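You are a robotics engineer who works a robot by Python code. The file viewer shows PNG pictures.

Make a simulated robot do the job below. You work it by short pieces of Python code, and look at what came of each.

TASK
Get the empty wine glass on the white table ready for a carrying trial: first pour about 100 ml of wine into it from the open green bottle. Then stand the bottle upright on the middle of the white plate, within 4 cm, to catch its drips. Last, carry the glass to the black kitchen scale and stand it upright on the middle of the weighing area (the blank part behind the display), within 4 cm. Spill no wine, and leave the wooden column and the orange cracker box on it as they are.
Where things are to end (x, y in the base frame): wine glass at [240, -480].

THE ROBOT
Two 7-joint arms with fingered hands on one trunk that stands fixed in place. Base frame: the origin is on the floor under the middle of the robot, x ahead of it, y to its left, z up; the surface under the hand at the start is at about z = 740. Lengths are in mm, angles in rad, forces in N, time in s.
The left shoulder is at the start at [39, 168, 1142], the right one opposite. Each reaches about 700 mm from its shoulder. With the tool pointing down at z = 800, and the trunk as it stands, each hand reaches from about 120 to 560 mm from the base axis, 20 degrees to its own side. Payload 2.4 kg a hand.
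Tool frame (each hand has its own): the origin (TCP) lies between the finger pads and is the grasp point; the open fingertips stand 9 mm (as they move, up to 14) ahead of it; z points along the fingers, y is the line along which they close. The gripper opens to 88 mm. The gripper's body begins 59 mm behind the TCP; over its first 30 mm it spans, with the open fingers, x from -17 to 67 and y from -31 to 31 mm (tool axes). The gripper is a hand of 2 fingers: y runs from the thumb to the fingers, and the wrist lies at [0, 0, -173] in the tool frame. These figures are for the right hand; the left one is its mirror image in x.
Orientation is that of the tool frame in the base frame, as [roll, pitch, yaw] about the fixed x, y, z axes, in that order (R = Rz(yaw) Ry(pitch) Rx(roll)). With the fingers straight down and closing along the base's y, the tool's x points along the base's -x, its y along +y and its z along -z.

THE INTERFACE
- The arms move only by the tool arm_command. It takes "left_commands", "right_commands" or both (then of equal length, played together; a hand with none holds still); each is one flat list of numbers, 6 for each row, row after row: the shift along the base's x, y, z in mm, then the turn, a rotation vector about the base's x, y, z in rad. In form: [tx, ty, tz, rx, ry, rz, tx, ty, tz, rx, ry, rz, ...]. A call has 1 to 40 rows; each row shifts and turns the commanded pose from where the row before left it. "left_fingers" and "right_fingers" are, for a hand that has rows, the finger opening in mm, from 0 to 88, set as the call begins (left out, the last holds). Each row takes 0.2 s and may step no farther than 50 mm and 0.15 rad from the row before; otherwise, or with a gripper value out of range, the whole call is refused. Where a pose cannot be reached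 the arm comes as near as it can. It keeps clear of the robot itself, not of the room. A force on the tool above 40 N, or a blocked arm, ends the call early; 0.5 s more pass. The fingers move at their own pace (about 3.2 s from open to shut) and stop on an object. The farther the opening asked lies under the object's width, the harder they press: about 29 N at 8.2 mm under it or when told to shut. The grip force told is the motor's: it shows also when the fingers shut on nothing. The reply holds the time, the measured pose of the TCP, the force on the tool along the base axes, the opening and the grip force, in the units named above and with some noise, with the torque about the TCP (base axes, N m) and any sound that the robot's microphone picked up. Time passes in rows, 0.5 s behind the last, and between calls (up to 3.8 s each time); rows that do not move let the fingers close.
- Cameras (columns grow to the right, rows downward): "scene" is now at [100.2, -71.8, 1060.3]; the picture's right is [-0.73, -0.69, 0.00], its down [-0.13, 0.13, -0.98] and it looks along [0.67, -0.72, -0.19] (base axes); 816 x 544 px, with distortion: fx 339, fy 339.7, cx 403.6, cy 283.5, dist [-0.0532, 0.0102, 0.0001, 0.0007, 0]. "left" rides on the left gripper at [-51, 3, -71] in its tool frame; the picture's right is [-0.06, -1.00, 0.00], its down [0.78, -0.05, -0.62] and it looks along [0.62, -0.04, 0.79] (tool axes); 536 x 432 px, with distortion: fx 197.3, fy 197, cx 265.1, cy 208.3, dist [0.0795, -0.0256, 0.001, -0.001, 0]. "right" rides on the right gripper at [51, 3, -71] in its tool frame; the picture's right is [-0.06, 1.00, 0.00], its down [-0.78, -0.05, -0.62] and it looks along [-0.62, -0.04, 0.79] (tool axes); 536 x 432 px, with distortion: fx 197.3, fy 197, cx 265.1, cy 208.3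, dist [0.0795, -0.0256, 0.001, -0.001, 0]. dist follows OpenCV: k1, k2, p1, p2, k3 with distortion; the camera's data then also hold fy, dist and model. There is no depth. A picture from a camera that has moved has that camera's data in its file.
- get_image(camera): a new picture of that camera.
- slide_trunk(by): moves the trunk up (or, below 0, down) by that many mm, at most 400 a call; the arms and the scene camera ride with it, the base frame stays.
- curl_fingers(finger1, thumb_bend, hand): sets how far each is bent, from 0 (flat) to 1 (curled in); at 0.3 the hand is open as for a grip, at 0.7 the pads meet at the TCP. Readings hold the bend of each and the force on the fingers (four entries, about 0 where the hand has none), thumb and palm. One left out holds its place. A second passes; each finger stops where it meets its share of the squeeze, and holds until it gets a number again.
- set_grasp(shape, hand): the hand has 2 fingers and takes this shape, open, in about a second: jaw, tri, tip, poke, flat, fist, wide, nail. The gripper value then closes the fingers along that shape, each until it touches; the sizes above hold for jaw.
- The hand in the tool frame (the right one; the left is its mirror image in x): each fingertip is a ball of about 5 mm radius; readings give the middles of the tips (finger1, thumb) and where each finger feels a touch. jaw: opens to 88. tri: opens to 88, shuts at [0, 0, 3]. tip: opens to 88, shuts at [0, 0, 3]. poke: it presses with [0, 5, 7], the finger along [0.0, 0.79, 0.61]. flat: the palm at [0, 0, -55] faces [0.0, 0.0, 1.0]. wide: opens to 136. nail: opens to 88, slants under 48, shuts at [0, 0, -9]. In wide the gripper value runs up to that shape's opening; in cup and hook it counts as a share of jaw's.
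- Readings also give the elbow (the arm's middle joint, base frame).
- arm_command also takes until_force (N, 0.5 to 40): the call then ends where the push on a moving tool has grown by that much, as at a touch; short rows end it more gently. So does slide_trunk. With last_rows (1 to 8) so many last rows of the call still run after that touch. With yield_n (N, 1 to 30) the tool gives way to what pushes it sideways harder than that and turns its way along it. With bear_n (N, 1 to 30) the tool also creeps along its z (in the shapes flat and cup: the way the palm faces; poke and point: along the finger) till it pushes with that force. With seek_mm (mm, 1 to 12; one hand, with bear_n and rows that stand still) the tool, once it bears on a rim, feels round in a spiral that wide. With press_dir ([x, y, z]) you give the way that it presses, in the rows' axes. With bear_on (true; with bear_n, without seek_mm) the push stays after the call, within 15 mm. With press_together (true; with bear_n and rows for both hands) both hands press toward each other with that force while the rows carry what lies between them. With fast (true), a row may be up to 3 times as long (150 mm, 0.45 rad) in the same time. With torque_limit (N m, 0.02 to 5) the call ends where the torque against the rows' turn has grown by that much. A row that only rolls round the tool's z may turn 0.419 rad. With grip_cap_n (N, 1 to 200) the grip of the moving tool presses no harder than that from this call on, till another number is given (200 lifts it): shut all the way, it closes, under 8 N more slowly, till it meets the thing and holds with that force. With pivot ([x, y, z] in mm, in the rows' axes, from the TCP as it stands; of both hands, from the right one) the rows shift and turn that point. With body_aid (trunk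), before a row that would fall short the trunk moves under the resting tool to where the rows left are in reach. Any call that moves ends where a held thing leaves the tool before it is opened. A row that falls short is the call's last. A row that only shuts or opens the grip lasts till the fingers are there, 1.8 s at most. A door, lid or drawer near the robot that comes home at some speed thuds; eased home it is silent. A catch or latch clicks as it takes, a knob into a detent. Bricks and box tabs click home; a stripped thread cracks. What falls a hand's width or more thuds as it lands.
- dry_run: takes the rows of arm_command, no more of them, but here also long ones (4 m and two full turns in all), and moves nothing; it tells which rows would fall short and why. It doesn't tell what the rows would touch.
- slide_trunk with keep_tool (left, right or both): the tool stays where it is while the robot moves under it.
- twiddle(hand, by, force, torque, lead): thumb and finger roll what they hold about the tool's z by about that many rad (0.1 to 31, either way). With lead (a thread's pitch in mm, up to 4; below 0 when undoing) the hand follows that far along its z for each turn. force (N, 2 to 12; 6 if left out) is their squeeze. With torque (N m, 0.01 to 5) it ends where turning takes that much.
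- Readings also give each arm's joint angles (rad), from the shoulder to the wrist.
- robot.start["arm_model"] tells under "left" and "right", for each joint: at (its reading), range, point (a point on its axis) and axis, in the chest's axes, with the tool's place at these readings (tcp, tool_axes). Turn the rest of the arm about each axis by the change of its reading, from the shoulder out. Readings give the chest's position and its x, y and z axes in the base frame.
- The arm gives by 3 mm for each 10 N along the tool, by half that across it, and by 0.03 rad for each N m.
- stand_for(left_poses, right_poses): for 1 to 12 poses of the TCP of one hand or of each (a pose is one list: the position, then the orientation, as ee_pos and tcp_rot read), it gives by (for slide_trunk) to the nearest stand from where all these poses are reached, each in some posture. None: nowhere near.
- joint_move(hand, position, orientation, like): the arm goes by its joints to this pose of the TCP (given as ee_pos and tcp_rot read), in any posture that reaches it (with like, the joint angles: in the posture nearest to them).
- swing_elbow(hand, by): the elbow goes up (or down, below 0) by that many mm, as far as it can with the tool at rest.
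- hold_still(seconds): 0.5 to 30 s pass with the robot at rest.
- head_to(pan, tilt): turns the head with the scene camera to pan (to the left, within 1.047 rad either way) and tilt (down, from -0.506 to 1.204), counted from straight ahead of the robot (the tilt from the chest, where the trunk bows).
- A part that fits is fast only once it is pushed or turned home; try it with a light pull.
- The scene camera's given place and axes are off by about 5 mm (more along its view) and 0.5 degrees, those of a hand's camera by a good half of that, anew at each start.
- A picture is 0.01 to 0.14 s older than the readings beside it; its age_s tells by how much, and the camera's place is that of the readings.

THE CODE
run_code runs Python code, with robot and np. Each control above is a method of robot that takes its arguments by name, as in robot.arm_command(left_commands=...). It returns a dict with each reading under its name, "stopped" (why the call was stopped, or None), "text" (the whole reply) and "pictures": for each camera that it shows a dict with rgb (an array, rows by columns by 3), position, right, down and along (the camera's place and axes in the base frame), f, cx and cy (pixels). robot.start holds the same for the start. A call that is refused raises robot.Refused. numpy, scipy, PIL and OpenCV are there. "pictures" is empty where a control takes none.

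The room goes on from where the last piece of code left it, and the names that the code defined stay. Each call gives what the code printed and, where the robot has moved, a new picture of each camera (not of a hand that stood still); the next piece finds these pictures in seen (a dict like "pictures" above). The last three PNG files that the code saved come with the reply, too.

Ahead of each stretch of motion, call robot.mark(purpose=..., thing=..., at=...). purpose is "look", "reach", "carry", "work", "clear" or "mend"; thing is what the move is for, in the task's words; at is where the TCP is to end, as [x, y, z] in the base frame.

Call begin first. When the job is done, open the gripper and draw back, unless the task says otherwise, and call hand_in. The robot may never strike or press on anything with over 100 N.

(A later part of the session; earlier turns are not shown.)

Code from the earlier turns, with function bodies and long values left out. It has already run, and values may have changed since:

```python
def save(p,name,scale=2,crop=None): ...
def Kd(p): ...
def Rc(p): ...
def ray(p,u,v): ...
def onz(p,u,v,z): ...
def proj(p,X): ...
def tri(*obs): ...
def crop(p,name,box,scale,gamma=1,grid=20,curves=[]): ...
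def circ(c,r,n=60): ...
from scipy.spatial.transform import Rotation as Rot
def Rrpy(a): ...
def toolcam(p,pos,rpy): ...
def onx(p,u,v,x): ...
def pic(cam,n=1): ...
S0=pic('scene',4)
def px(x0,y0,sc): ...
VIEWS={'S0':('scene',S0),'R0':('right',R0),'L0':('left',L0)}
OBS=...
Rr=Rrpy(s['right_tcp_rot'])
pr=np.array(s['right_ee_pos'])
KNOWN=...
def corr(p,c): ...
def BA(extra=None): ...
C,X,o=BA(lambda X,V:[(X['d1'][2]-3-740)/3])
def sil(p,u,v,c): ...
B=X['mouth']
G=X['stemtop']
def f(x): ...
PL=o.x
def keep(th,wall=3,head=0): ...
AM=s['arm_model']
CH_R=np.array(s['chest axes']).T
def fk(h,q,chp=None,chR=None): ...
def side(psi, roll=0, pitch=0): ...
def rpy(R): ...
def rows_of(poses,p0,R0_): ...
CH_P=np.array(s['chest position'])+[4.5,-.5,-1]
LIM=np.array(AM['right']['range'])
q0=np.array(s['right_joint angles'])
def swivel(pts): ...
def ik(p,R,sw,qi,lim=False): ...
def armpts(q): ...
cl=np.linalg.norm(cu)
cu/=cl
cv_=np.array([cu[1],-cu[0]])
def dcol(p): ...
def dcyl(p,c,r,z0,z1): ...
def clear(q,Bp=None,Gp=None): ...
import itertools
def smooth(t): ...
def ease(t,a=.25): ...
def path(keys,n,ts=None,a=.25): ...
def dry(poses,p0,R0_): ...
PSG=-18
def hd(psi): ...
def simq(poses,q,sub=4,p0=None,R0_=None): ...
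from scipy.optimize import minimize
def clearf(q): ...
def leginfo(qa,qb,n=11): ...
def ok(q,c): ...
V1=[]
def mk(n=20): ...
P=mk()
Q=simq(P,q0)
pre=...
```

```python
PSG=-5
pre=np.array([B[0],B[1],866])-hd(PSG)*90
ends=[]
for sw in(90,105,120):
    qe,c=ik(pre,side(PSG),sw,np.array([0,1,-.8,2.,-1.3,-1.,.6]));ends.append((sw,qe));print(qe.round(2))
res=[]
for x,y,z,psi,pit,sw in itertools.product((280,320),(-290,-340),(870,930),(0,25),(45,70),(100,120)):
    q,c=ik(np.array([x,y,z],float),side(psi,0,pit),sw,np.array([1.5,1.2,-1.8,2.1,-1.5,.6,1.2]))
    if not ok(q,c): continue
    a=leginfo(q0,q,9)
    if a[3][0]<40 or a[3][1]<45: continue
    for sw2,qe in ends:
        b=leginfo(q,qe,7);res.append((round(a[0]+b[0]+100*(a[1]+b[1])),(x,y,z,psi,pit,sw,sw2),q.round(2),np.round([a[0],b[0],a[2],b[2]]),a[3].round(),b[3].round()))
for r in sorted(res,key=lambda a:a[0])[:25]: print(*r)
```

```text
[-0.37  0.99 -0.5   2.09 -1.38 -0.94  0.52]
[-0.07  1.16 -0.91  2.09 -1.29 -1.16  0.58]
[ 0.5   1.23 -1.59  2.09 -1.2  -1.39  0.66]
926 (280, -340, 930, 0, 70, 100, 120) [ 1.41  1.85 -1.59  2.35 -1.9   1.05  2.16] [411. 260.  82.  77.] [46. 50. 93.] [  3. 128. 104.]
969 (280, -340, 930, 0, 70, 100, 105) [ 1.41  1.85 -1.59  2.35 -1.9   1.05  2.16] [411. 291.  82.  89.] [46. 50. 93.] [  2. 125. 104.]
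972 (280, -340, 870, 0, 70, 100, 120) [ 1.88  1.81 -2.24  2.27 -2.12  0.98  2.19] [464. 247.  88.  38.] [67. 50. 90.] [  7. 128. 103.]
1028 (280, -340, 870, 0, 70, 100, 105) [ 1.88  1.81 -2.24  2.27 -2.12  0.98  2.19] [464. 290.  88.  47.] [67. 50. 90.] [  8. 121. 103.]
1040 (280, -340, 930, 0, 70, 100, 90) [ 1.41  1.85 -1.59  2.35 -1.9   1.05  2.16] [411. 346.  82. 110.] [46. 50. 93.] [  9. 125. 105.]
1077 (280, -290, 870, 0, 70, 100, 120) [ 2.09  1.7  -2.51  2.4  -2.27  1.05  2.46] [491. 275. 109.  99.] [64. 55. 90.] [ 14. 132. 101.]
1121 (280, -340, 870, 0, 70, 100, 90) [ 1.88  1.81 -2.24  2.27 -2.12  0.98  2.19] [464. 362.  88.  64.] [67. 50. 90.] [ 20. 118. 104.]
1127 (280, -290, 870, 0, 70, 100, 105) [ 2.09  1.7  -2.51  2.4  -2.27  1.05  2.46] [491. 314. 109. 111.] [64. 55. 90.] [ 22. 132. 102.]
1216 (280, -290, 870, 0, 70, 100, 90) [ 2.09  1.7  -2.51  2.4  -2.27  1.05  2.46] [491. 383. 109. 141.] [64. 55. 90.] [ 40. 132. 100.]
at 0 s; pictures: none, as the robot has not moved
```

```python
mR=AM['right'];JP=np.array(mR['point']);JA=np.array(mR['axis']);JA/=np.linalg.norm(JA,axis=1)[:,None];JAT=np.array(mR['at'])
def fkv(Q):
    n=len(Q);R=np.tile(np.eye(3),(n,1,1));t=np.zeros((n,3));pts=[]
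    for i in range(7):
        pts.append(R@JP[i]+t);Ri=Rot.from_rotvec(np.outer(Q[:,i]-JAT[i],JA[i])).as_matrix()
        t=np.einsum('nij,nj->ni',R,JP[i]-Ri@JP[i])+t;R=R@Ri
    return (R@np.array(mR['tcp'])+t)@CH_R.T+CH_P,CH_R@R@np.array(mR['tool_axes']).T,np.stack(pts,1)@CH_R.T+CH_P
HL=np.array([[0,49,3],[0,0,3],[0,-49,3],[0,38,-33],[0,-38,-33],[0,0,-80],[50,0,-76],[0,0,-125],[0,0,-173.]]);HR=np.array([7,7,7,8,8,32,22,45,45,50,50,55.])
def clv(T,R,pts):
    A=np.concatenate([T[:,None]+np.einsum('nij,kj->nki',R,HL),np.stack([(2*pts[:,5]+pts[:,3])/3,(pts[:,5]+2*pts[:,3])/3,pts[:,3]],1)],1)
    def cy(c,r,z0,z1): return np.hypot(np.maximum(0,np.linalg.norm(A[...,:2]-c[:2],axis=-1)-r),np.maximum(0,np.maximum(A[...,2]-z1,z0-A[...,2])))
    d=A[...,:2]-[141,-582];x=np.stack([d@cu,d@cv_,A[...,2]],-1)
    def bx(lo,hi): return np.linalg.norm(np.maximum(0,np.maximum(np.array(lo)-x,x-np.array(hi))),axis=-1)
    return np.stack([(a-HR).min(1) for a in(np.minimum(cy(B,37,741,925),cy(B,15,741,1040)),cy(G,39,741,950),np.minimum(bx([0,0,741],[cl,76,1226]),bx([0,-35,1226],[cl,110,1290])),A[...,2]-745,cy(np.array([310,-38.]),60,1195,1430))],1)
PSG=0;pre=np.array([B[0],B[1],866])-hd(PSG)*75;Rpre=side(PSG)
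def traj(x,n=12):
    K=np.vstack([q0,x.reshape(-1,7)]);return np.vstack([K[:1]]+[K[i]+np.outer(np.linspace(0,1,n)[1:],K[i+1]-K[i]) for i in range(len(K)-1)]),K
def cost(x):
    Q,K=traj(x);T,R,pts=fkv(Q);c=clv(T,R,pts);T=np.vstack([T,pre]);R=np.concatenate([R,Rpre[None]])
    L=np.linalg.norm(np.diff(T,axis=0),axis=1).sum();A=2*np.arcsin(np.minimum(1,np.linalg.norm(np.diff(R,axis=0),axis=(1,2))/8**.5)).sum();e=K[-1]
    return L+120*A+.1*(np.maximum(0,np.array([58,70,90,55,70])-c)**2).sum()+4*(np.diff(K,axis=0)**2).sum()+5000*(max(0,e[5]+.6)**2+max(0,e[1]-1.25)**2+max(0,abs(e[0])-.7)**2+max(0,abs(e[4]+1.3)-.6)**2)
bnd=LIM+[.15,-.15]
for x0 in([.3,1.23,-1.3,2.2,-1.3,-1.,.66],[1.88,1.81,-2.24,2.27,-2.12,.98,2.19,-.37,.99,-.5,2.09,-1.38,-.94,.52],[1.4,1.4,-1.7,2.,-1.6,.6,1.4,-.37,.99,-.5,2.09,-1.38,-.94,.52]):
    o=minimize(cost,x0,method='SLSQP',bounds=np.vstack([bnd]*(len(x0)//7)),options=dict(maxiter=300));print(o.fun,o.x.round(2))
    Q,K=traj(o.x,8);T,R,pts=fkv(Q);c=clv(T,R,pts)
    for i in range(len(Q)): print('  ',T[i].round(),R[i][:,2].round(2),pts[i,3].round(),c[i].round())
    globals().setdefault('SOL',[]).append(o.x)
```

```text
1327.3265057315273 [ 0.72  1.01 -1.    2.34 -0.67 -0.94  0.12]
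   [ 346. -381. 1270.] [ 0. -0. -1.] [ 127. -353. 1322.] [236. 316. 156. 515. 226.]
   [ 442. -301. 1183.] [ 0.15  0.14 -0.98] [ 175. -356. 1288.] [135. 229. 147. 426. 178.]
   [ 488. -200. 1109.] [ 0.25  0.42 -0.87] [ 208. -359. 1243.] [ 89. 224. 148. 350. 148.]
   [ 495. -108. 1069.] [ 0.32  0.7  -0.64] [ 226. -363. 1192.] [ 57. 227. 151. 312. 116.]
   [ 485.  -50. 1063.] [ 0.43  0.85 -0.31] [ 228. -368. 1139.] [ 50. 196. 162. 272.  99.]
   [ 474.  -38. 1074.] [0.6 0.8 0. ] [ 215. -374. 1090.] [ 51. 180. 166. 256.  98.]
   [ 463.  -71. 1080.] [0.8  0.56 0.19] [ 188. -380. 1049.] [ 81. 185. 153. 249. 104.]
   [ 441. -132. 1070.] [0.96 0.2  0.21] [ 153. -386. 1020.] [ 71. 207. 141. 220. 117.]
992.3800538911383 [ 2.51  1.57 -2.2   2.27 -1.2   1.23  2.13  0.7   1.29 -1.53  2.21 -1.29 -0.6   1.1 ]
   [ 346. -381. 1270.] [ 0. -0. -1.] [ 127. -353. 1322.] [236. 316. 156. 515. 226.]
   [ 362. -373. 1221.] [ 0.    0.03 -1.  ] [ 129. -373. 1299.] [186. 264. 134. 465. 223.]
   [ 370. -358. 1175.] [ 0.02  0.07 -1.  ] [ 128. -390. 1274.] [139. 216. 116. 417. 211.]
   [ 371. -336. 1135.] [ 0.05  0.13 -0.99] [ 123. -406. 1248.] [101. 177. 103. 374. 197.]
   [ 366. -310. 1102.] [ 0.09  0.2  -0.98] [ 114. -418. 1222.] [ 75. 152.  94. 338. 183.]
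   [ 354. -281. 1077.] [ 0.14  0.28 -0.95] [ 103. -428. 1196.] [ 58. 146.  92. 309. 169.]
   [ 337. -250. 1059.] [ 0.19  0.38 -0.91] [  88. -435. 1171.] [ 60. 161. 100. 287. 152.]
   [ 315. -218. 1049.] [ 0.24  0.47 -0.85] [  70. -439. 1148.] [ 76. 190. 104. 274. 136.]
   [ 335. -194. 1029.] [ 0.29  0.57 -0.77] [  80. -438. 1150.] [ 58. 193. 101. 250. 137.]
   [ 351. -172. 1007.] [ 0.35  0.66 -0.67] [  92. -436. 1146.] [ 57. 197.  99. 228. 142.]
   [ 362. -152.  986.] [ 0.41  0.72 -0.56] [ 103. -434. 1137.] [ 56. 186.  98. 206. 155.]
   [ 369. -137.  965.] [ 0.49  0.75 -0.44] [ 111. -431. 1123.] [ 59. 176.  99. 186. 175.]
   [ 370. -129.  944.] [ 0.59  0.74 -0.32] [ 116. -428. 1104.] [ 58. 180. 101. 161. 200.]
   [ 366. -130.  922.] [ 0.7   0.68 -0.22] [ 114. -425. 1082.] [ 61. 198. 105. 129. 228.]
   [ 354. -141.  899.] [ 0.82  0.56 -0.15] [ 104. -421. 1059.] [ 55. 218. 110.  99. 258.]
992.3797064961364 [ 2.51  1.57 -2.2   2.27 -1.21  1.23  2.13  0.7   1.29 -1.53  2.21 -1.29 -0.6   1.1 ]
   [ 346. -381. 1270.] [ 0. -0. -1.] [ 127. -353. 1322.] [236. 316. 156. 515. 226.]
   [ 362. -373. 1221.] [ 0.    0.03 -1.  ] [ 129. -373. 1299.] [186. 264. 134. 465. 223.]
   [ 370. -358. 1175.] [ 0.02  0.07 -1.  ] [ 128. -390. 1274.] [139. 216. 116. 417. 211.]
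   [ 371. -336. 1135.] [ 0.05  0.13 -0.99] [ 123. -406. 1248.] [101. 177. 103. 374. 197.]
   [ 366. -310. 1102.] [ 0.09  0.2  -0.98] [ 114. -418. 1222.] [ 75. 152.  94. 338. 183.]
   [ 354. -281. 1077.] [ 0.14  0.28 -0.95] [ 103. -428. 1196.] [ 58. 146.  92. 309. 169.]
   [ 337. -250. 1059.] [ 0.19  0.38 -0.91] [  88. -435. 1171.] [ 60. 161. 100. 288. 152.]
   [ 315. -218. 1050.] [ 0.24  0.47 -0.85] [  70. -439. 1148.] [ 76. 190. 104. 274. 136.]
   [ 335. -194. 1029.] [ 0.29  0.57 -0.77] [  80. -438. 1150.] [ 58. 193. 101. 250. 137.]
   [ 351. -172. 1007.] [ 0.35  0.66 -0.67] [  92. -436. 1146.] [ 57. 197.  99. 228. 142.]
   [ 362. -152.  986.] [ 0.41  0.72 -0.56] [ 103. -434. 1137.] [ 56. 186.  98. 206. 155.]
   [ 369. -137.  965.] [ 0.49  0.75 -0.44] [ 111. -431. 1123.] [ 59. 176.  99. 186. 175.]
   [ 370. -129.  944.] [ 0.59  0.74 -0.32] [ 116. -428. 1104.] [ 58. 180. 101. 161. 200.]
   [ 366. -130.  922.] [ 0.7   0.68 -0.22] [ 114. -425. 1082.] [ 61. 198. 105. 129. 228.]
   [ 354. -142.  899.] [ 0.82  0.56 -0.15] [ 104. -421. 1059.] [ 55. 218. 110.  99. 258.]
at 0 s; pictures: none, as the robot has not moved
```

```python
import time,re
def short(t):
    if 'every row' in t: return 'OK'
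    m=re.search(r'short: row ([\d, ]+)\(row \d+: (.*?) at its end',t)
    return (m.group(1).split(',')[0].strip()+'+%d j'%m.group(1).count(',')+m.group(2).replace(', ','')) if m else t[28:80]
PSG=-5;pre=np.array([B[0],B[1],866])-hd(PSG)*78
t0=time.time()
for via in([335,-285,990],[330,-250,990],[335,-285,940],[330,-250,940]):
  for pit in(5,15,25):
    print(via,pit,[(psi,short(dry(path([(pr,Rr),(via,side(psi,0,pit)),(pre,side(PSG))],24)+[(pre,side(PSG,-115))],pr,Rr))) for psi in(15,20,25,30,35,40)])
print(time.time()-t0)
```

```text
[335, -285, 990] 5 [(15, '17+8 jjoint 23'), (20, '17+8 jjoint 23'), (25, '17+8 jjoint 23'), (30, '17+8 jjoint 23'), (35, '17+8 jjoint 23'), (40, '17+8 jjoint 23')]
[335, -285, 990] 15 [(15, '17+8 jjoint 3'), (20, '17+8 jjoint 3'), (25, 'OK'), (30, '17+8 jjoint 23'), (35, '17+8 jjoint 23'), (40, '17+8 jjoint 23')]
[335, -285, 990] 25 [(15, '17+8 jjoint 3'), (20, '17+8 jjoint 3'), (25, '17+8 jjoint 3'), (30, 'OK'), (35, '17+1 jjoint 3'), (40, '17+1 jjoint 3')]
[330, -250, 990] 5 [(15, '11+14 jjoint 4'), (20, '12+13 jjoint 4'), (25, 'OK'), (30, '16+1 jjoint 3'), (35, '16+1 jjoint 3'), (40, '16+9 jjoint 23')]
[330, -250, 990] 15 [(15, '12+13 jjoint 4'), (20, '13+12 jjoint 4'), (25, '17+8 jjoint 3'), (30, '17+0 jjoint 3'), (35, '17+1 jjoint 3'), (40, '17+1 jjoint 3')]
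[330, -250, 990] 25 [(15, '13+12 jjoint 4'), (20, '13+12 jjoint 4'), (25, '17+8 jjoint 35'), (30, '17+8 jjoint 3'), (35, 'OK'), (40, '17+1 jjoint 3')]
[335, -285, 940] 5 [(15, 'OK'), (20, '17+8 jjoint 23'), (25, '17+8 jjoint 23'), (30, '16+9 jjoint 23'), (35, '16+9 jjoint 23'), (40, '16+9 jjoint 23')]
[335, -285, 940] 15 [(15, '17+8 jjoint 3'), (20, '17+8 jjoint 3'), (25, '17+1 jjoint 3'), (30, '17+1 jjoint 3'), (35, '17+8 jjoint 23'), (40, '17+8 jjoint 23')]
[335, -285, 940] 25 [(15, '17+8 jjoint 35'), (20, '17+8 jjoint 3'), (25, '17+8 jjoint 3'), (30, '17+1 jjoint 3'), (35, '17+1 jjoint 3'), (40, '17+1 jjoint 3')]
[330, -250, 940] 5 [(15, '11+14 jjoint 4'), (20, '12+13 jjoint 4'), (25, 'OK'), (30, '15+1 jjoint 3'), (35, '15+1 jjoint 3'), (40, '15+1 jjoint 3')]
[330, -250, 940] 15 [(15, '12+13 jjoint 4'), (20, '13+10 jjoint 4'), (25, '16+9 jjoint 3'), (30, 'OK'), (35, '16+1 jjoint 3'), (40, '25+0 jjoint 37')]
[330, -250, 940] 25 [(15, '13+12 jjoint 4'), (20, '17+8 jjoint 35'), (25, '17+8 jjoint 3'), (30, '17+8 jjoint 3'), (35, '17+1 jjoint 3'), (40, '17+1 jjoint 3')]
34.44370794296265
at 0 s; pictures: scene
```

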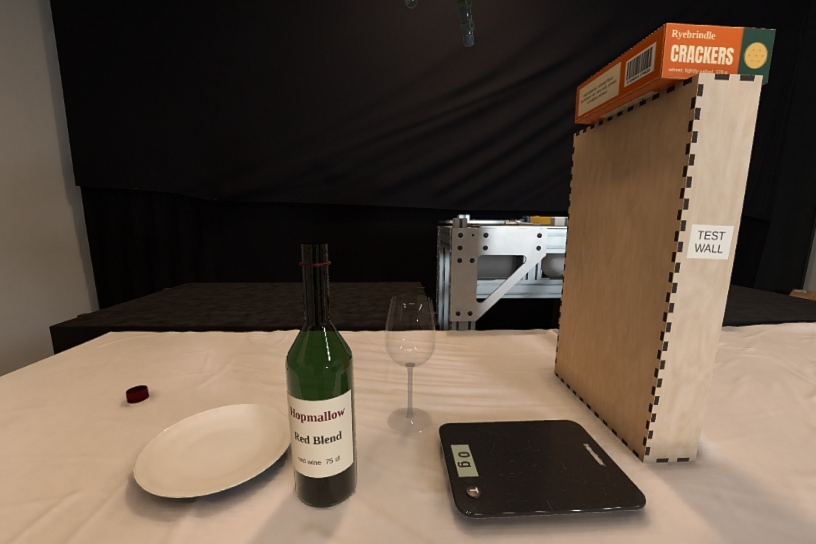

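```python
PSG=3;pre=np.array([B[0],B[1],866])-hd(PSG)*72;Rpre=side(PSG)
def cost(x):
    Q,K=traj(x);T,R,pts=fkv(Q);c=clv(T,R,pts);T=np.vstack([T,pre]);R=np.concatenate([R,Rpre[None]])
    L=np.linalg.norm(np.diff(T,axis=0),axis=1).sum();A=2*np.arcsin(np.minimum(1,np.linalg.norm(np.diff(R,axis=0),axis=(1,2))/8**.5)).sum();e=K[-1]
    return L+120*A+.1*(np.maximum(0,np.array([48,55,85,50,70])-c)**2).sum()+2*(np.diff(K,axis=0)**2).sum()+5000*(max(0,e[5]+.55)**2+max(0,e[1]-1.28)**2+max(0,abs(e[0])-.8)**2+max(0,abs(e[4]+1.3)-.6)**2)
rng=np.random.default_rng(0);out=[]
for k in range(14):
    x0=np.array([1.9,1.6,-2.,2.15,-1.6,1.,1.9,0,1.15,-.8,2.1,-1.4,-.7,.8])+rng.normal(size=14)*np.array([.6,.2,.4,.1,.4,.3,.3]*2)
    x0=np.clip(x0,np.tile(bnd[:,0],2),np.tile(bnd[:,1],2))
    o=minimize(cost,x0,method='SLSQP',bounds=np.vstack([bnd]*2),options=dict(maxiter=300));out.append((o.fun,o.x))
out.sort(key=lambda a:a[0]);print([round(a[0]) for a in out])
XS=out[0][1];print(XS.round(2))
Q,K=traj(XS,8);T,R,pts=fkv(Q);c=clv(T,R,pts)
for i in range(len(Q)): print('  ',T[i].round(),R[i][:,2].round(2),pts[i,3].round(),c[i].round())
```

```text
[876, 876, 933, 933, 933, 933, 933, 933, 933, 933, 938, 938, 939, 939]
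[ 2.31  1.47 -2.12  1.68 -1.26  0.64  1.56  0.81  1.33 -1.03  1.66 -1.62 -0.53  1.56]
   [ 346. -381. 1270.] [ 0. -0. -1.] [ 127. -353. 1322.] [236. 316. 156. 515. 226.]
   [ 383. -383. 1227.] [ 0.11  0.04 -0.99] [ 135. -370. 1299.] [190. 267. 135. 471. 236.]
   [ 415. -381. 1189.] [ 0.23  0.09 -0.97] [ 138. -386. 1275.] [151. 225. 119. 430. 244.]
   [ 440. -375. 1156.] [ 0.35  0.15 -0.92] [ 137. -400. 1250.] [120. 191. 106. 396. 250.]
   [ 460. -369. 1131.] [ 0.48  0.21 -0.85] [ 132. -412. 1226.] [100. 165.  95. 370. 257.]
   [ 473. -364. 1114.] [ 0.6   0.26 -0.76] [ 122. -422. 1202.] [ 88. 147.  90. 351. 262.]
   [ 481. -361. 1106.] [ 0.72  0.29 -0.63] [ 109. -430. 1180.] [ 84. 138.  90. 342. 264.]
   [ 482. -361. 1105.] [ 0.82  0.31 -0.49] [  92. -436. 1161.] [ 85. 135.  91. 333. 265.]
   [ 500. -358. 1101.] [ 0.87  0.29 -0.4 ] [ 100. -434. 1157.] [ 83. 120.  98. 320. 263.]
   [ 515. -352. 1097.] [ 0.91  0.28 -0.3 ] [ 107. -433. 1150.] [ 71. 107.  98. 306. 262.]
   [ 525. -346. 1091.] [ 0.94  0.27 -0.19] [ 114. -431. 1140.] [ 62.  94.  98. 290. 262.]
   [ 530. -341. 1084.] [ 0.96  0.27 -0.08] [ 118. -430. 1128.] [ 56.  82.  99. 274. 263.]
   [ 530. -339. 1077.] [0.96 0.26 0.03] [ 119. -429. 1115.] [ 51.  71. 100. 258. 267.]
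   [ 524. -339. 1069.] [0.96 0.24 0.15] [ 117. -427. 1100.] [ 45.  60. 102. 242. 274.]
   [ 512. -344. 1060.] [0.94 0.21 0.26] [ 112. -426. 1085.] [ 47.  49. 104. 225. 283.]
at 0 s; pictures: none, as the robot has not moved
```

```python
for j in(2,11):
    XS=out[j][1];print(XS.round(2))
    Q,K=traj(XS,8);T,R,pts=fkv(Q);c=clv(T,R,pts)
    for i in range(len(Q)): print('  ',T[i].round(),R[i][:,2].round(2),R[i][:,0].round(2),pts[i,3].round(),c[i].round())
```

```text
[ 2.67  1.6  -2.17  2.02 -1.09  1.09  1.64  0.8   1.3  -1.4   2.36 -0.87 -0.79  0.48]
   [ 346. -381. 1270.] [ 0. -0. -1.] [-1. -0. -0.] [ 127. -353. 1322.] [236. 316. 156. 515. 226.]
   [ 364. -376. 1233.] [ 0.06  0.06 -1.  ] [-0.99 -0.08 -0.07] [ 125. -374. 1300.] [198. 273. 134. 475. 227.]
   [ 378. -364. 1200.] [ 0.14  0.14 -0.98] [-0.98 -0.14 -0.16] [ 121. -392. 1276.] [165. 236. 117. 439. 217.]
   [ 387. -347. 1173.] [ 0.22  0.22 -0.95] [-0.95 -0.19 -0.26] [ 114. -407. 1251.] [138. 207. 104. 410. 204.]
   [ 391. -327. 1154.] [ 0.3   0.32 -0.9 ] [-0.9  -0.21 -0.38] [ 105. -420. 1225.] [116. 188.  96. 388. 187.]
   [ 390. -305. 1142.] [ 0.39  0.41 -0.82] [-0.84 -0.2  -0.5 ] [  93. -430. 1198.] [ 98. 181.  95. 375. 169.]
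   [ 385. -282. 1138.] [ 0.47  0.5  -0.73] [-0.77 -0.17 -0.62] [  80. -436. 1172.] [ 84. 186.  96. 369. 148.]
   [ 376. -261. 1140.] [ 0.55  0.58 -0.61] [-0.68 -0.11 -0.72] [  64. -440. 1146.] [ 79. 199. 104. 346. 126.]
   [ 394. -229. 1123.] [ 0.57  0.64 -0.51] [-0.56 -0.15 -0.81] [  73. -439. 1151.] [ 61. 206. 104. 351. 112.]
   [ 407. -198. 1103.] [ 0.59  0.7  -0.4 ] [-0.44 -0.14 -0.89] [  84. -437. 1151.] [ 51. 202. 100. 323. 108.]
   [ 414. -172. 1083.] [ 0.63  0.72 -0.29] [-0.32 -0.09 -0.94] [  96. -435. 1145.] [ 46. 197.  98. 290. 114.]
   [ 417. -152. 1061.] [ 0.68  0.71 -0.17] [-0.22 -0.03 -0.98] [ 108. -433. 1134.] [ 45. 188.  98. 258. 129.]
   [ 414. -142. 1038.] [ 0.75  0.65 -0.08] [-0.14  0.04 -0.99] [ 115. -430. 1116.] [ 52. 188.  99. 227. 149.]
   [ 407. -144. 1011.] [ 0.84  0.54 -0.03] [-0.08  0.08 -0.99] [ 117. -426. 1095.] [ 55. 200. 102. 196. 168.]
   [ 392. -156.  980.] [ 0.93  0.37 -0.03] [-0.07  0.09 -0.99] [ 111. -423. 1071.] [ 46. 202. 107. 166. 192.]
[ 2.53  1.51 -2.24  2.22 -1.22  1.23  2.16  0.8   1.31 -1.59  2.19 -1.32 -0.55  1.16]
   [ 346. -381. 1270.] [ 0. -0. -1.] [-1. -0. -0.] [ 127. -353. 1322.] [236. 316. 156. 515. 226.]
   [ 362. -374. 1223.] [ 0.    0.02 -1.  ] [-1.   -0.02 -0.  ] [ 130. -371. 1301.] [187. 266. 135. 467. 224.]
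   [ 372. -360. 1178.] [ 0.02  0.05 -1.  ] [-1.   -0.04 -0.02] [ 129. -388. 1278.] [141. 220. 119. 421. 213.]
   [ 375. -339. 1139.] [ 0.05  0.1  -0.99] [-1.   -0.06 -0.06] [ 125. -402. 1254.] [102. 181. 106. 379. 200.]
   [ 371. -315. 1105.] [ 0.09  0.16 -0.98] [-0.99 -0.07 -0.11] [ 118. -415. 1230.] [ 74. 153.  96. 342. 188.]
   [ 362. -286. 1078.] [ 0.14  0.24 -0.96] [-0.98 -0.07 -0.16] [ 109. -425. 1206.] [ 53. 143.  91. 312. 172.]
   [ 347. -255. 1059.] [ 0.19  0.33 -0.92] [-0.97 -0.06 -0.22] [  96. -432. 1183.] [ 55. 153.  95. 289. 155.]
   [ 327. -223. 1047.] [ 0.24  0.43 -0.87] [-0.96 -0.04 -0.28] [  81. -437. 1160.] [ 66. 180. 101. 273. 138.]
   [ 346. -199. 1025.] [ 0.29  0.53 -0.79] [-0.92 -0.08 -0.39] [  91. -436. 1157.] [ 48. 184.  99. 247. 137.]
   [ 360. -176. 1002.] [ 0.35  0.63 -0.7 ] [-0.86 -0.09 -0.5 ] [ 101. -434. 1151.] [ 48. 191.  98. 224. 144.]
   [ 370. -157.  981.] [ 0.41  0.7  -0.59] [-0.78 -0.06 -0.62] [ 109. -433. 1140.] [ 47. 179.  98. 202. 158.]
   [ 376. -144.  961.] [ 0.49  0.73 -0.47] [-0.69  0.01 -0.72] [ 115. -431. 1125.] [ 50. 170.  99. 183. 178.]
   [ 377. -137.  942.] [ 0.59  0.73 -0.35] [-0.59  0.09 -0.8 ] [ 117. -428. 1108.] [ 48. 172. 101. 161. 201.]
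   [ 373. -139.  923.] [ 0.69  0.68 -0.25] [-0.48  0.17 -0.86] [ 115. -426. 1088.] [ 50. 187. 103. 131. 228.]
   [ 362. -149.  903.] [ 0.8   0.58 -0.16] [-0.35  0.24 -0.91] [ 107. -423. 1069.] [ 45. 206. 107. 103. 256.]
at 0 s; pictures: none, as the robot has not moved
```

```python
def show(r,full=False):
    if full: print(r['text']);return
    print('t',r['clock'],'stop',r['stopped'],'pos',r['right_ee_pos'],'rot',r['right_tcp_rot'],'F',r['right_ft_force'],'M',r['right_moment'],'w',r['right_gripper_width'],r['right_grip_force'],'\n   q',r['right_joint angles'],'elbow',r['right_elbow'],'chest',r.get('chest position'))
def pose(r): return np.array(r['right_ee_pos'],float),Rrpy(r['right_tcp_rot'])
qv=np.array([2.5,1.54,-2.2,2.27,-1.2,1.23,2.13])
T,R,_=fk('right',qv);print(T,leginfo(q0,qv))
robot.mark(purpose='reach',thing='green bottle',at=[430,-267,862])
r=robot.joint_move(hand='right',position=T.tolist(),orientation=rpy(R),like=qv.tolist());show(r,1)
```

```text
[ 314.3191337  -213.88533886 1047.65208933] (np.float64(313.1367854890897), 0.5810714027371959, np.float64(60.380091599007756), array([ 57.42299068, 147.41533785,  91.17698559]))
clock: 2.7
left_ee_pos: [301.3, -38.1, 1207.3]
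left_tcp_rot: [3.139, -0.003, -3.141]
left_ft_force: [-0.1, 0.6, -0.3]
left_moment: [-0.01, 0.01, 0.0]
left_gripper_width: 87.9
left_grip_force: 0.0
left_shape: jaw
left_bend: [0.3, 0.3]
left_finger forces: [0.1, 0.0, 0.0, 0.0, 0.1, 0.0]
left_fingertips: [[-0.6, 49.4, 3.0], [-0.2, -49.7, 3.1]]
left_joint angles: [2.072, 0.159, -1.157, 1.571, -1.105, 2.011, 0.038]
left_elbow: [280.9, 186.0, 1264.3]
right_ee_pos: [314.2, -213.6, 1047.6]
right_tcp_rot: [2.681, 0.292, -3.052]
right_ft_force: [0.8, -0.6, 0.0]
right_moment: [-0.03, 0.01, -0.01]
right_gripper_width: 88.2
right_grip_force: 0.1
right_shape: jaw
right_bend: [0.3, 0.3]
right_finger forces: [0.0, 0.0, 0.1, 0.0, 0.0, 0.0]
right_fingertips: [[-0.1, 49.1, 4.2], [-0.7, -50.4, 2.3]]
right_joint angles: [2.534, 1.531, -2.239, 2.264, -1.194, 1.223, 2.122]
right_elbow: [71.3, -435.3, 1159.1]
trunk travel left (down, up): [-372.0, 478.0]
chest position: [21.9, -2.4, 1143.3]
chest axes: [[0.9969, 0.0001, -0.0785], [0.0, 1.0, 0.0016], [0.0785, -0.0016, 0.9969]]
head pan, tilt: [-0.815, 0.185]
at 3 s; pictures: scene, right
```

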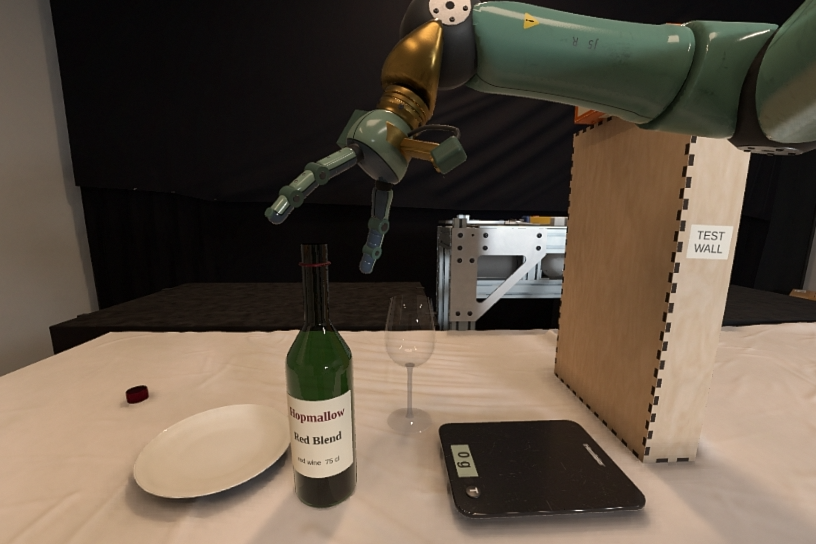

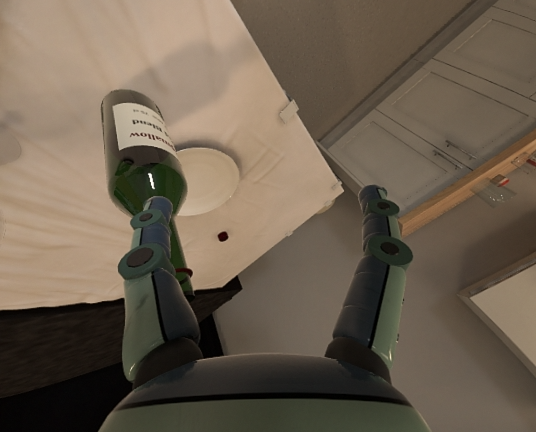

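```python
S1,R1=seen['scene'],seen['right'];r1=r
qa=np.array(r['right_joint angles'])
best=[]
for qe in([0.7,1.29,-1.53,2.21,-1.29,-0.6,1.1],[0.65,1.29,-1.5,2.21,-1.33,-0.7,1.05],[0.5,1.29,-1.4,2.21,-1.35,-0.7,1.0],[0.4,1.29,-1.33,2.21,-1.4,-0.75,1.0]):
    qe=np.array(qe);T,R,_=fk('right',qe);print(T.round(),R[:,2].round(2),R[:,0].round(2),leginfo(qa,qe))
```

```text
[ 353. -143.  898.] [ 0.82  0.56 -0.15] [-0.35  0.27 -0.9 ] (np.float64(201.66352926117207), 1.172248185134349, np.float64(44.354284049106084), array([ 51.86347672, 172.0001245 ,  97.70551687]))
[ 355. -152.  905.] [ 0.86  0.5  -0.09] [-0.25  0.26 -0.93] (np.float64(200.6772320026667), 1.2765999526008536, np.float64(49.45152893289983), array([ 43.57501328, 171.90718608,  97.70972321]))
[ 342. -155.  891.] [ 0.86  0.49 -0.12] [-0.26  0.23 -0.94] (np.float64(214.0507021653802), 1.2820135029071287, np.float64(54.56013441166702), array([ 48.29295056, 172.09784152,  97.74006889]))
[ 336. -161.  891.] [ 0.88  0.46 -0.09] [-0.22  0.24 -0.95] (np.float64(218.40650473366043), 1.3287607767570018, np.float64(59.31384257713608), array([ 47.50683779, 172.49375824,  97.77444489]))
at 3 s; pictures: none, as the robot has not moved
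```

```python
qe=np.array([0.4,1.29,-1.33,2.21,-1.4,-0.75,1.0]);T,R,_=fk('right',qe)
r=robot.joint_move(hand='right',position=T.tolist(),orientation=rpy(R),like=qe.tolist());show(r)
CP,CR=T.copy(),R.copy()
```

```text
t 6.2 stop None pos [336.2, -162.5, 889.8] rot [1.841, 1.246, 2.308] F [-0.2, 1.0, -0.3] M [-0.04, 0.02, -0.01] w 88.2 0.1 
   q [0.391, 1.285, -1.314, 2.206, -1.401, -0.745, 0.997] elbow [77.0, -420.3, 1047.5] chest [21.2, -1.8, 1143.5]
at 6 s; pictures: scene, right
```

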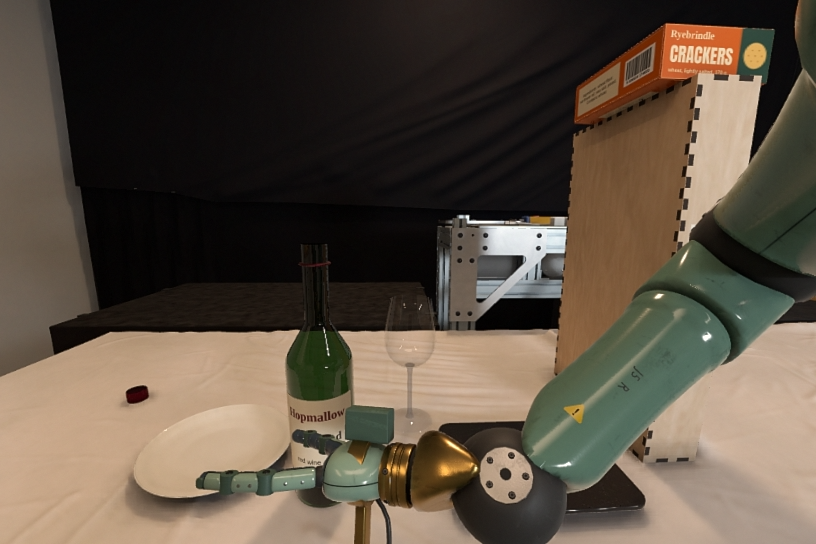

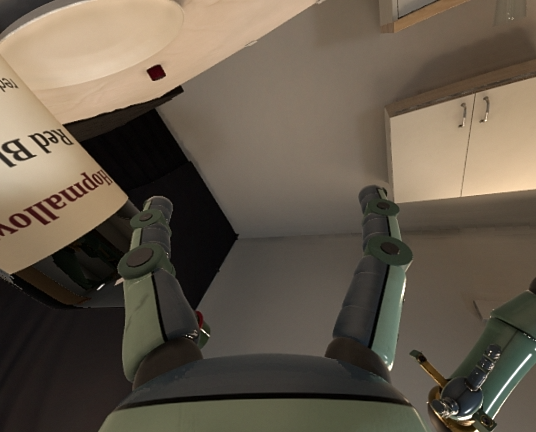

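```python
S2,R2=seen['scene'],seen['right'];r2=r
def tips(r):
    p,R=pose(r);return [p+R@np.array(t) for t in r['right_fingertips']]
def ball(c,rad,p):
    d=c-p['position'];d/=np.linalg.norm(d);a=np.cross(d,[0,0,1]);a/=np.linalg.norm(a);b=np.cross(d,a);t=np.linspace(0,6.28,24)
    return c+rad*(np.outer(np.cos(t),a)+np.outer(np.sin(t),b))
def bcur(c=None,z0=741):
    c=B if c is None else c
    return [circ([c[0],c[1],z0+h],rr,90) for h,rr in((0,36),(33,37),(134,37),(171,37),(276,16),(297,14))]
a=corr(S1,C['scene']);crop(a,'a.png',(250,170,410,290),7,gamma=.6,curves=[ball(t,5.3,a) for t in tips(r1)])
a=corr(S2,C['scene']);crop(a,'b.png',(180,400,360,520),7,gamma=.7,curves=[ball(t,5.3,a) for t in tips(r2)])
a=corr(R1,C['right']);crop(a,'c.png',(80,70,260,310),5,gamma=.6,curves=bcur()+[circ(PL[:3],PL[3]),[X['cap']]])
```

```text
at 6 s; pictures: a.png, b.png, c.png
```

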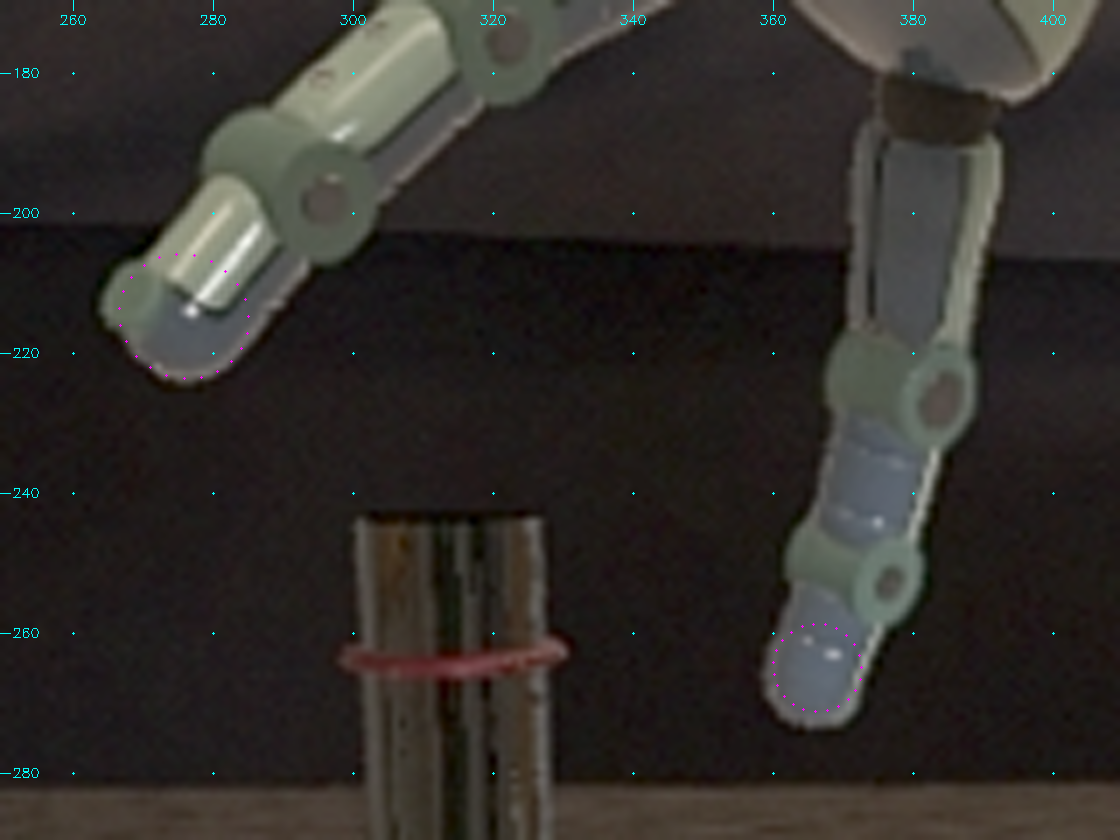

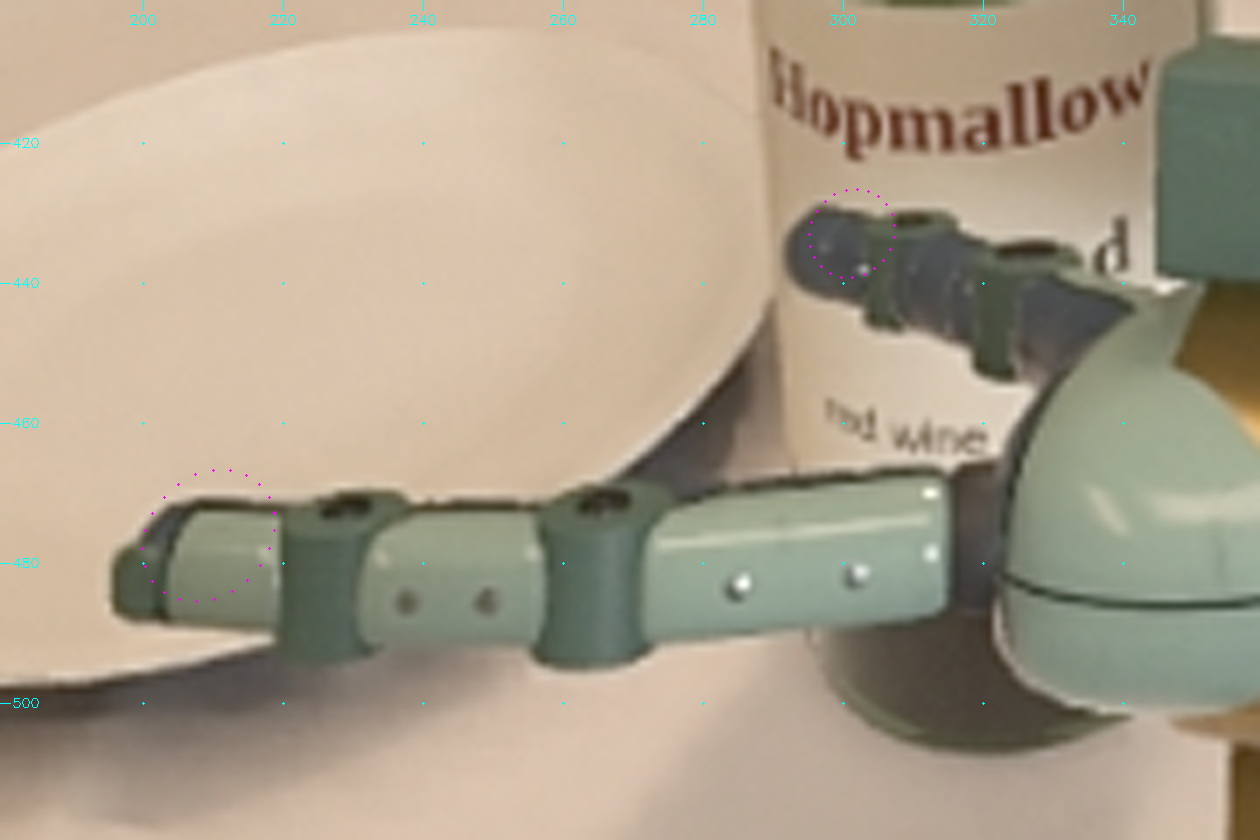

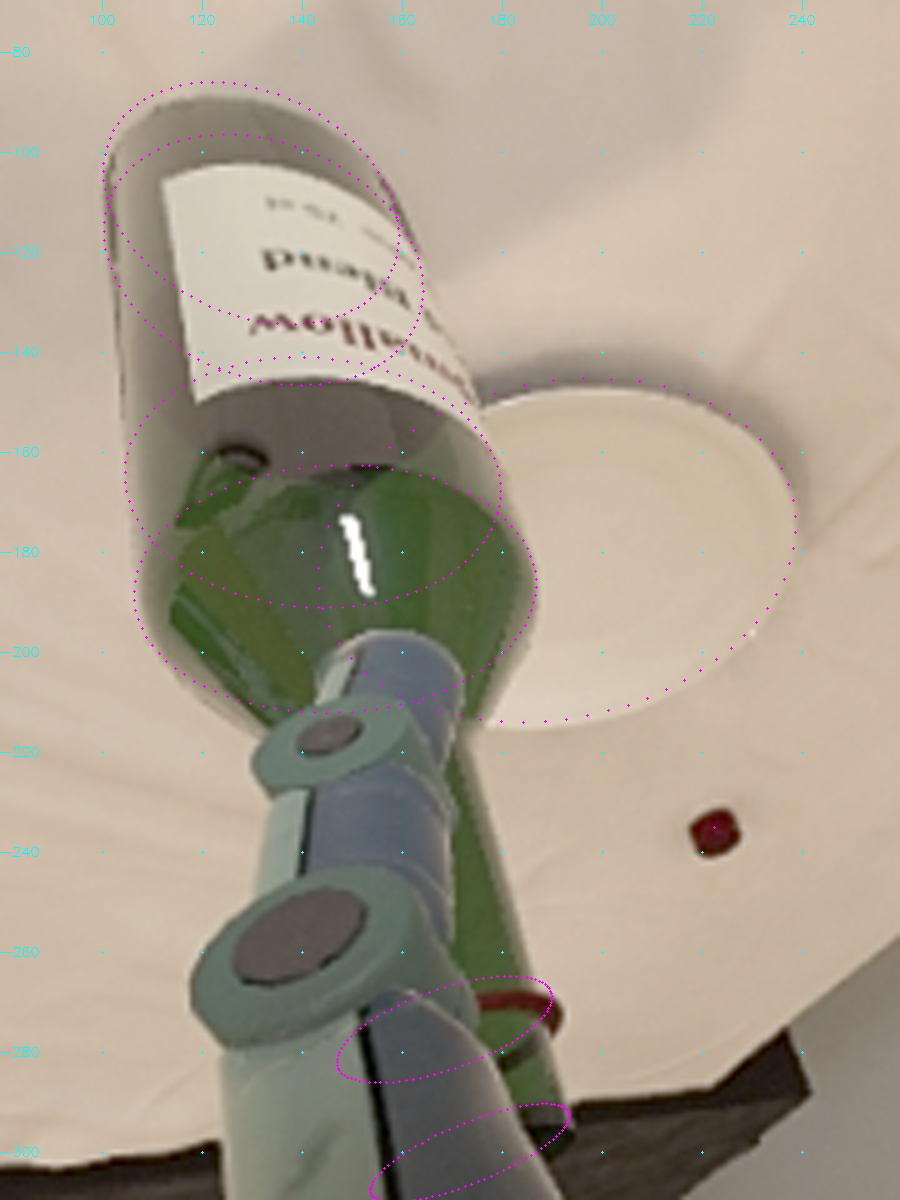

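```python
VIEWS.update({'S1':('scene',S1),'S2':('scene',S2),'R1':('right',R1),'R2':('right',R2)})
f1,f2,f3=px(250,170,7),px(180,400,7),px(80,70,5)
KNOWN+=[('S1',f1(188,314),tips(r1)[0],1.5),('S1',f1(812,680),tips(r1)[1],1.5),('S2',f2(200,562),tips(r2)[0],2),('S2',f2(832,252),tips(r2)[1],1.5)]
OBS['cap']+=[('R1',f3(714,832)),('R2',(155.7,72))]
C,X,o=BA(lambda X,V:[(X['d1'][2]-3-740)/3]);print(o.fun.round(1))
a=toolcam(corr(S1,C['scene']),r1['right_ee_pos'],r1['right_tcp_rot']);b=toolcam(corr(R1,C['right']),r1['right_ee_pos'],r1['right_tcp_rot']);c_=toolcam(corr(S2,C['scene']),r2['right_ee_pos'],r2['right_tcp_rot'])
f4=px(90,170,4)
print('f PIP',tri((a,*f1(508,38)),(b,*f4(1200,313))),'DIP',tri((a,*f1(322,202)),(b,*f4(1173,143))))
print('t PIP',tri((a,*f1(938,398)),(b,*f4(200,348))),'DIP',tri((a,*f1(888,582)),(b,*f4(225,187))))
print(b['position'],c_['position'])
print(S1['position'],S2['position'],S1['along'],S2['along'],S0['along'])
```

```text
cost 10.762686707461805 56
scene [-6.6586 -1.5683  5.5238  0.0067  0.002  -0.0006]
right [ 2.6517 -1.8755 -3.3667  0.0021 -0.0026  0.0008]
left [ 1.8939  0.2732  2.242  -0.0002 -0.002  -0.0022]
A [ 346.4 -419.5  758.8] [1.4 1.7 1.4]
B [ 328.9 -437.3  758.8] [1.4 1.8 1.5]
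C [ 285.6 -393.4  758.8] [1.3 1.6 1.5]
D [ 302.9 -375.1  758.8] [1.3 1.5 1.5]
d1 [ 325.1 -773.5  745.9] [1.8 3.5 1.8]
d4 [ 272.9 -719.   745.8] [1.7 3.1 1.9]
d7 [ 221.4 -665.7  745.8] [1.6 2.8 1.9]
d11 [ 151.7 -591.5  746. ] [1.7 2.8 1.9]
mouth [ 423.5 -268.1 1038. ] [1.1 0.9 0.8]
ring [ 423.5 -268.1 1018. ] [1.1 0.9 0.8]
stemtop [ 445.8 -445.3  839. ] [1.8 2.  1.7]
cap [ 846.9 -141.2  751.7] [4.1 1.7 1.7]
[-0.1  0.3 -0.   0.4  0.2  0.4 -0.3  0.  -0.3 -0.4  0.1 -0.  -0.1 -0.3 -0.3 -0.1 -0.5  0.1 -0.2  0.  -0.  -0.4  0.3 -0.   0.2  0.4 -0.1  0.3 -0.4 -0.1 -0.1 -0.3 -0.2
 -0.4 -0.3  0.  -0.6  0.   0.2  0.6  0.5 -0.5  0.3  0.2  0.3  0.5  0.1 -0.   0.1 -0.1  0.3  0.1  0.4  0.4  0.2  0.1 -0.1  0.3 -0.5 -0.3  0.6  0.  -0.6 -0.1 -0.3 -0.9
  0.4 -0.6  0.2 -0.2  0.2  0.2  0.2 -0.1 -0.8  0.6  0.4 -0.6 -0.1 -0.3  1.4 -0.5 -1.7 -0.4  0.9  1.   0.3 -0.1  1.1 -0.8 -1.   0.4 -0.5  0.2  0.8  0.1  0.6 -0.  -0.4
 -0.4  0.  -0.  -0.  -0.1 -0.1  0.2 -0.4 -0.1  0.   1. ]
f PIP (array([  5.8,  39.5, -32.8]), [1.3, 1.3]) DIP (array([  5. ,  47.4, -11.4]), [1.4, 1.4])
t PIP (array([  4.9, -37.3, -32.1]), [0.9, 0.9]) DIP (array([  4.6, -45.8, -11.2]), [1.1, 1.1])
[ 53.65319245   6.57037009 -73.74839399] [ -91.87956179  225.41167245 -173.8381971 ]
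[  99.9  -71.9 1060.6] [  99.7  -71.8 1060.5] [ 0.6732 -0.7156 -0.1864] [ 0.6733 -0.7156 -0.1862] [ 0.6733 -0.7154 -0.1865]
at 6 s; pictures: none, as the robot has not moved
```

```python
B=X['mouth'].copy();G=X['stemtop'].copy()
def go(poses,check=True,**kw):
    global CP,CR,r
    rows=rows_of(poses,CP,CR)
    if check:
        t=robot.dry_run(right_commands=rows)['text']
        if 'every row' not in t: raise RuntimeError(t)
    r=robot.arm_command(right_commands=rows,**kw)
    if r['stopped']: CP,CR=pose(r)
    else: CP,CR=np.array(poses[-1][0],float),poses[-1][1]
    return r
def err(r):
    p,R=pose(r);return (p-CP).round(1),np.degrees(Rot.from_matrix(R@CR.T).as_rotvec()).round(2)
PSG=-8;ZG=882.
g=np.array([B[0],B[1],ZG])
P=path([(CP,CR),(g-hd(PSG)*82+[0,14,0],side(PSG+4)),(g-hd(PSG)*52,side(PSG))],11)
for p,R in P: print(p.round(),[round(dcyl(p+R@[0,y,3],B,37,741,925)-6) for y in(49,-49)])
print(err(r))
go(P);show(r);print(err(r))
```

```text
[ 336. -163.  890.] [138, 48]
[ 336. -170.  889.] [133, 44]
[ 337. -181.  887.] [124, 39]
[ 337. -193.  886.] [112, 36]
[ 338. -205.  884.] [101, 35]
[ 339. -217.  883.] [88, 36]
[ 340. -229.  882.] [76, 38]
[ 342. -241.  882.] [64, 41]
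[ 354. -252.  882.] [46, 36]
[ 368. -259.  882.] [31, 28]
[ 372. -261.  882.] [26, 26]
(array([-0.2, -1.4, -1.1]), array([-0.1 , -0.15, -0.12]))
t 8.7 stop None pos [371.8, -262.7, 881.8] rot [2.21, 1.567, 2.072] F [-0.1, 0.3, -0.4] M [0.01, -0.02, -0.01] w 88.2 0.0 
   q [0.321, 1.183, -1.208, 2.075, -1.094, -1.234, 0.539] elbow [80.7, -407.9, 1024.0] chest [21.4, -1.8, 1143.5]
(array([-0.2, -1.8, -0.2]), array([0.19, 0.1 , 0.09]))
at 9 s; pictures: scene, right
```

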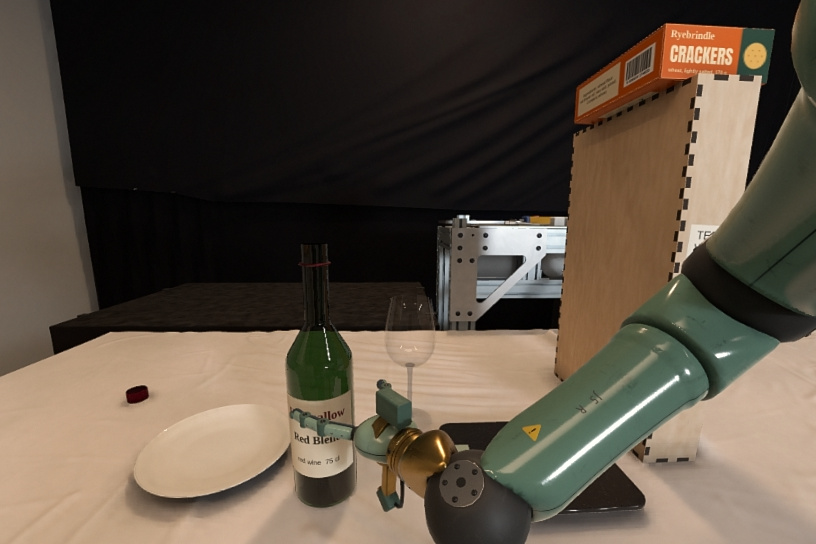

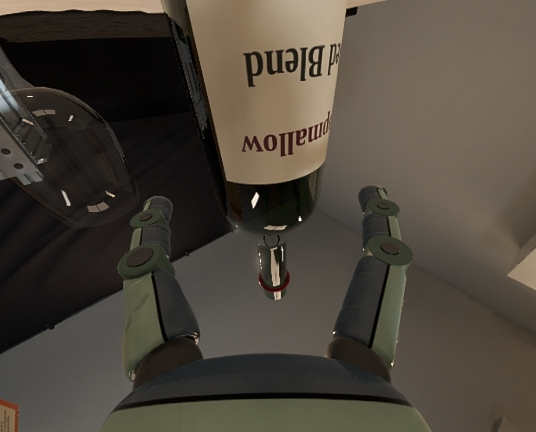

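```python
S3,R3=seen['scene'],pic('right',4);r3=r
def gcur(c=None,dz=1.5):
    c=G if c is None else c
    return [circ([c[0],c[1],z+dz],rr,90) for z,rr in((743,37),(837.5,8),(886,38.8),(946,30))]
a=corr(R3,C['right']);crop(a,'a.png',(140,0,400,310),4,gamma=.5,curves=bcur(z0=742))
crop(a,'b.png',(0,50,160,240),6,gamma=.5,curves=gcur())
```

```text
at 9 s; pictures: a.png, b.png
```

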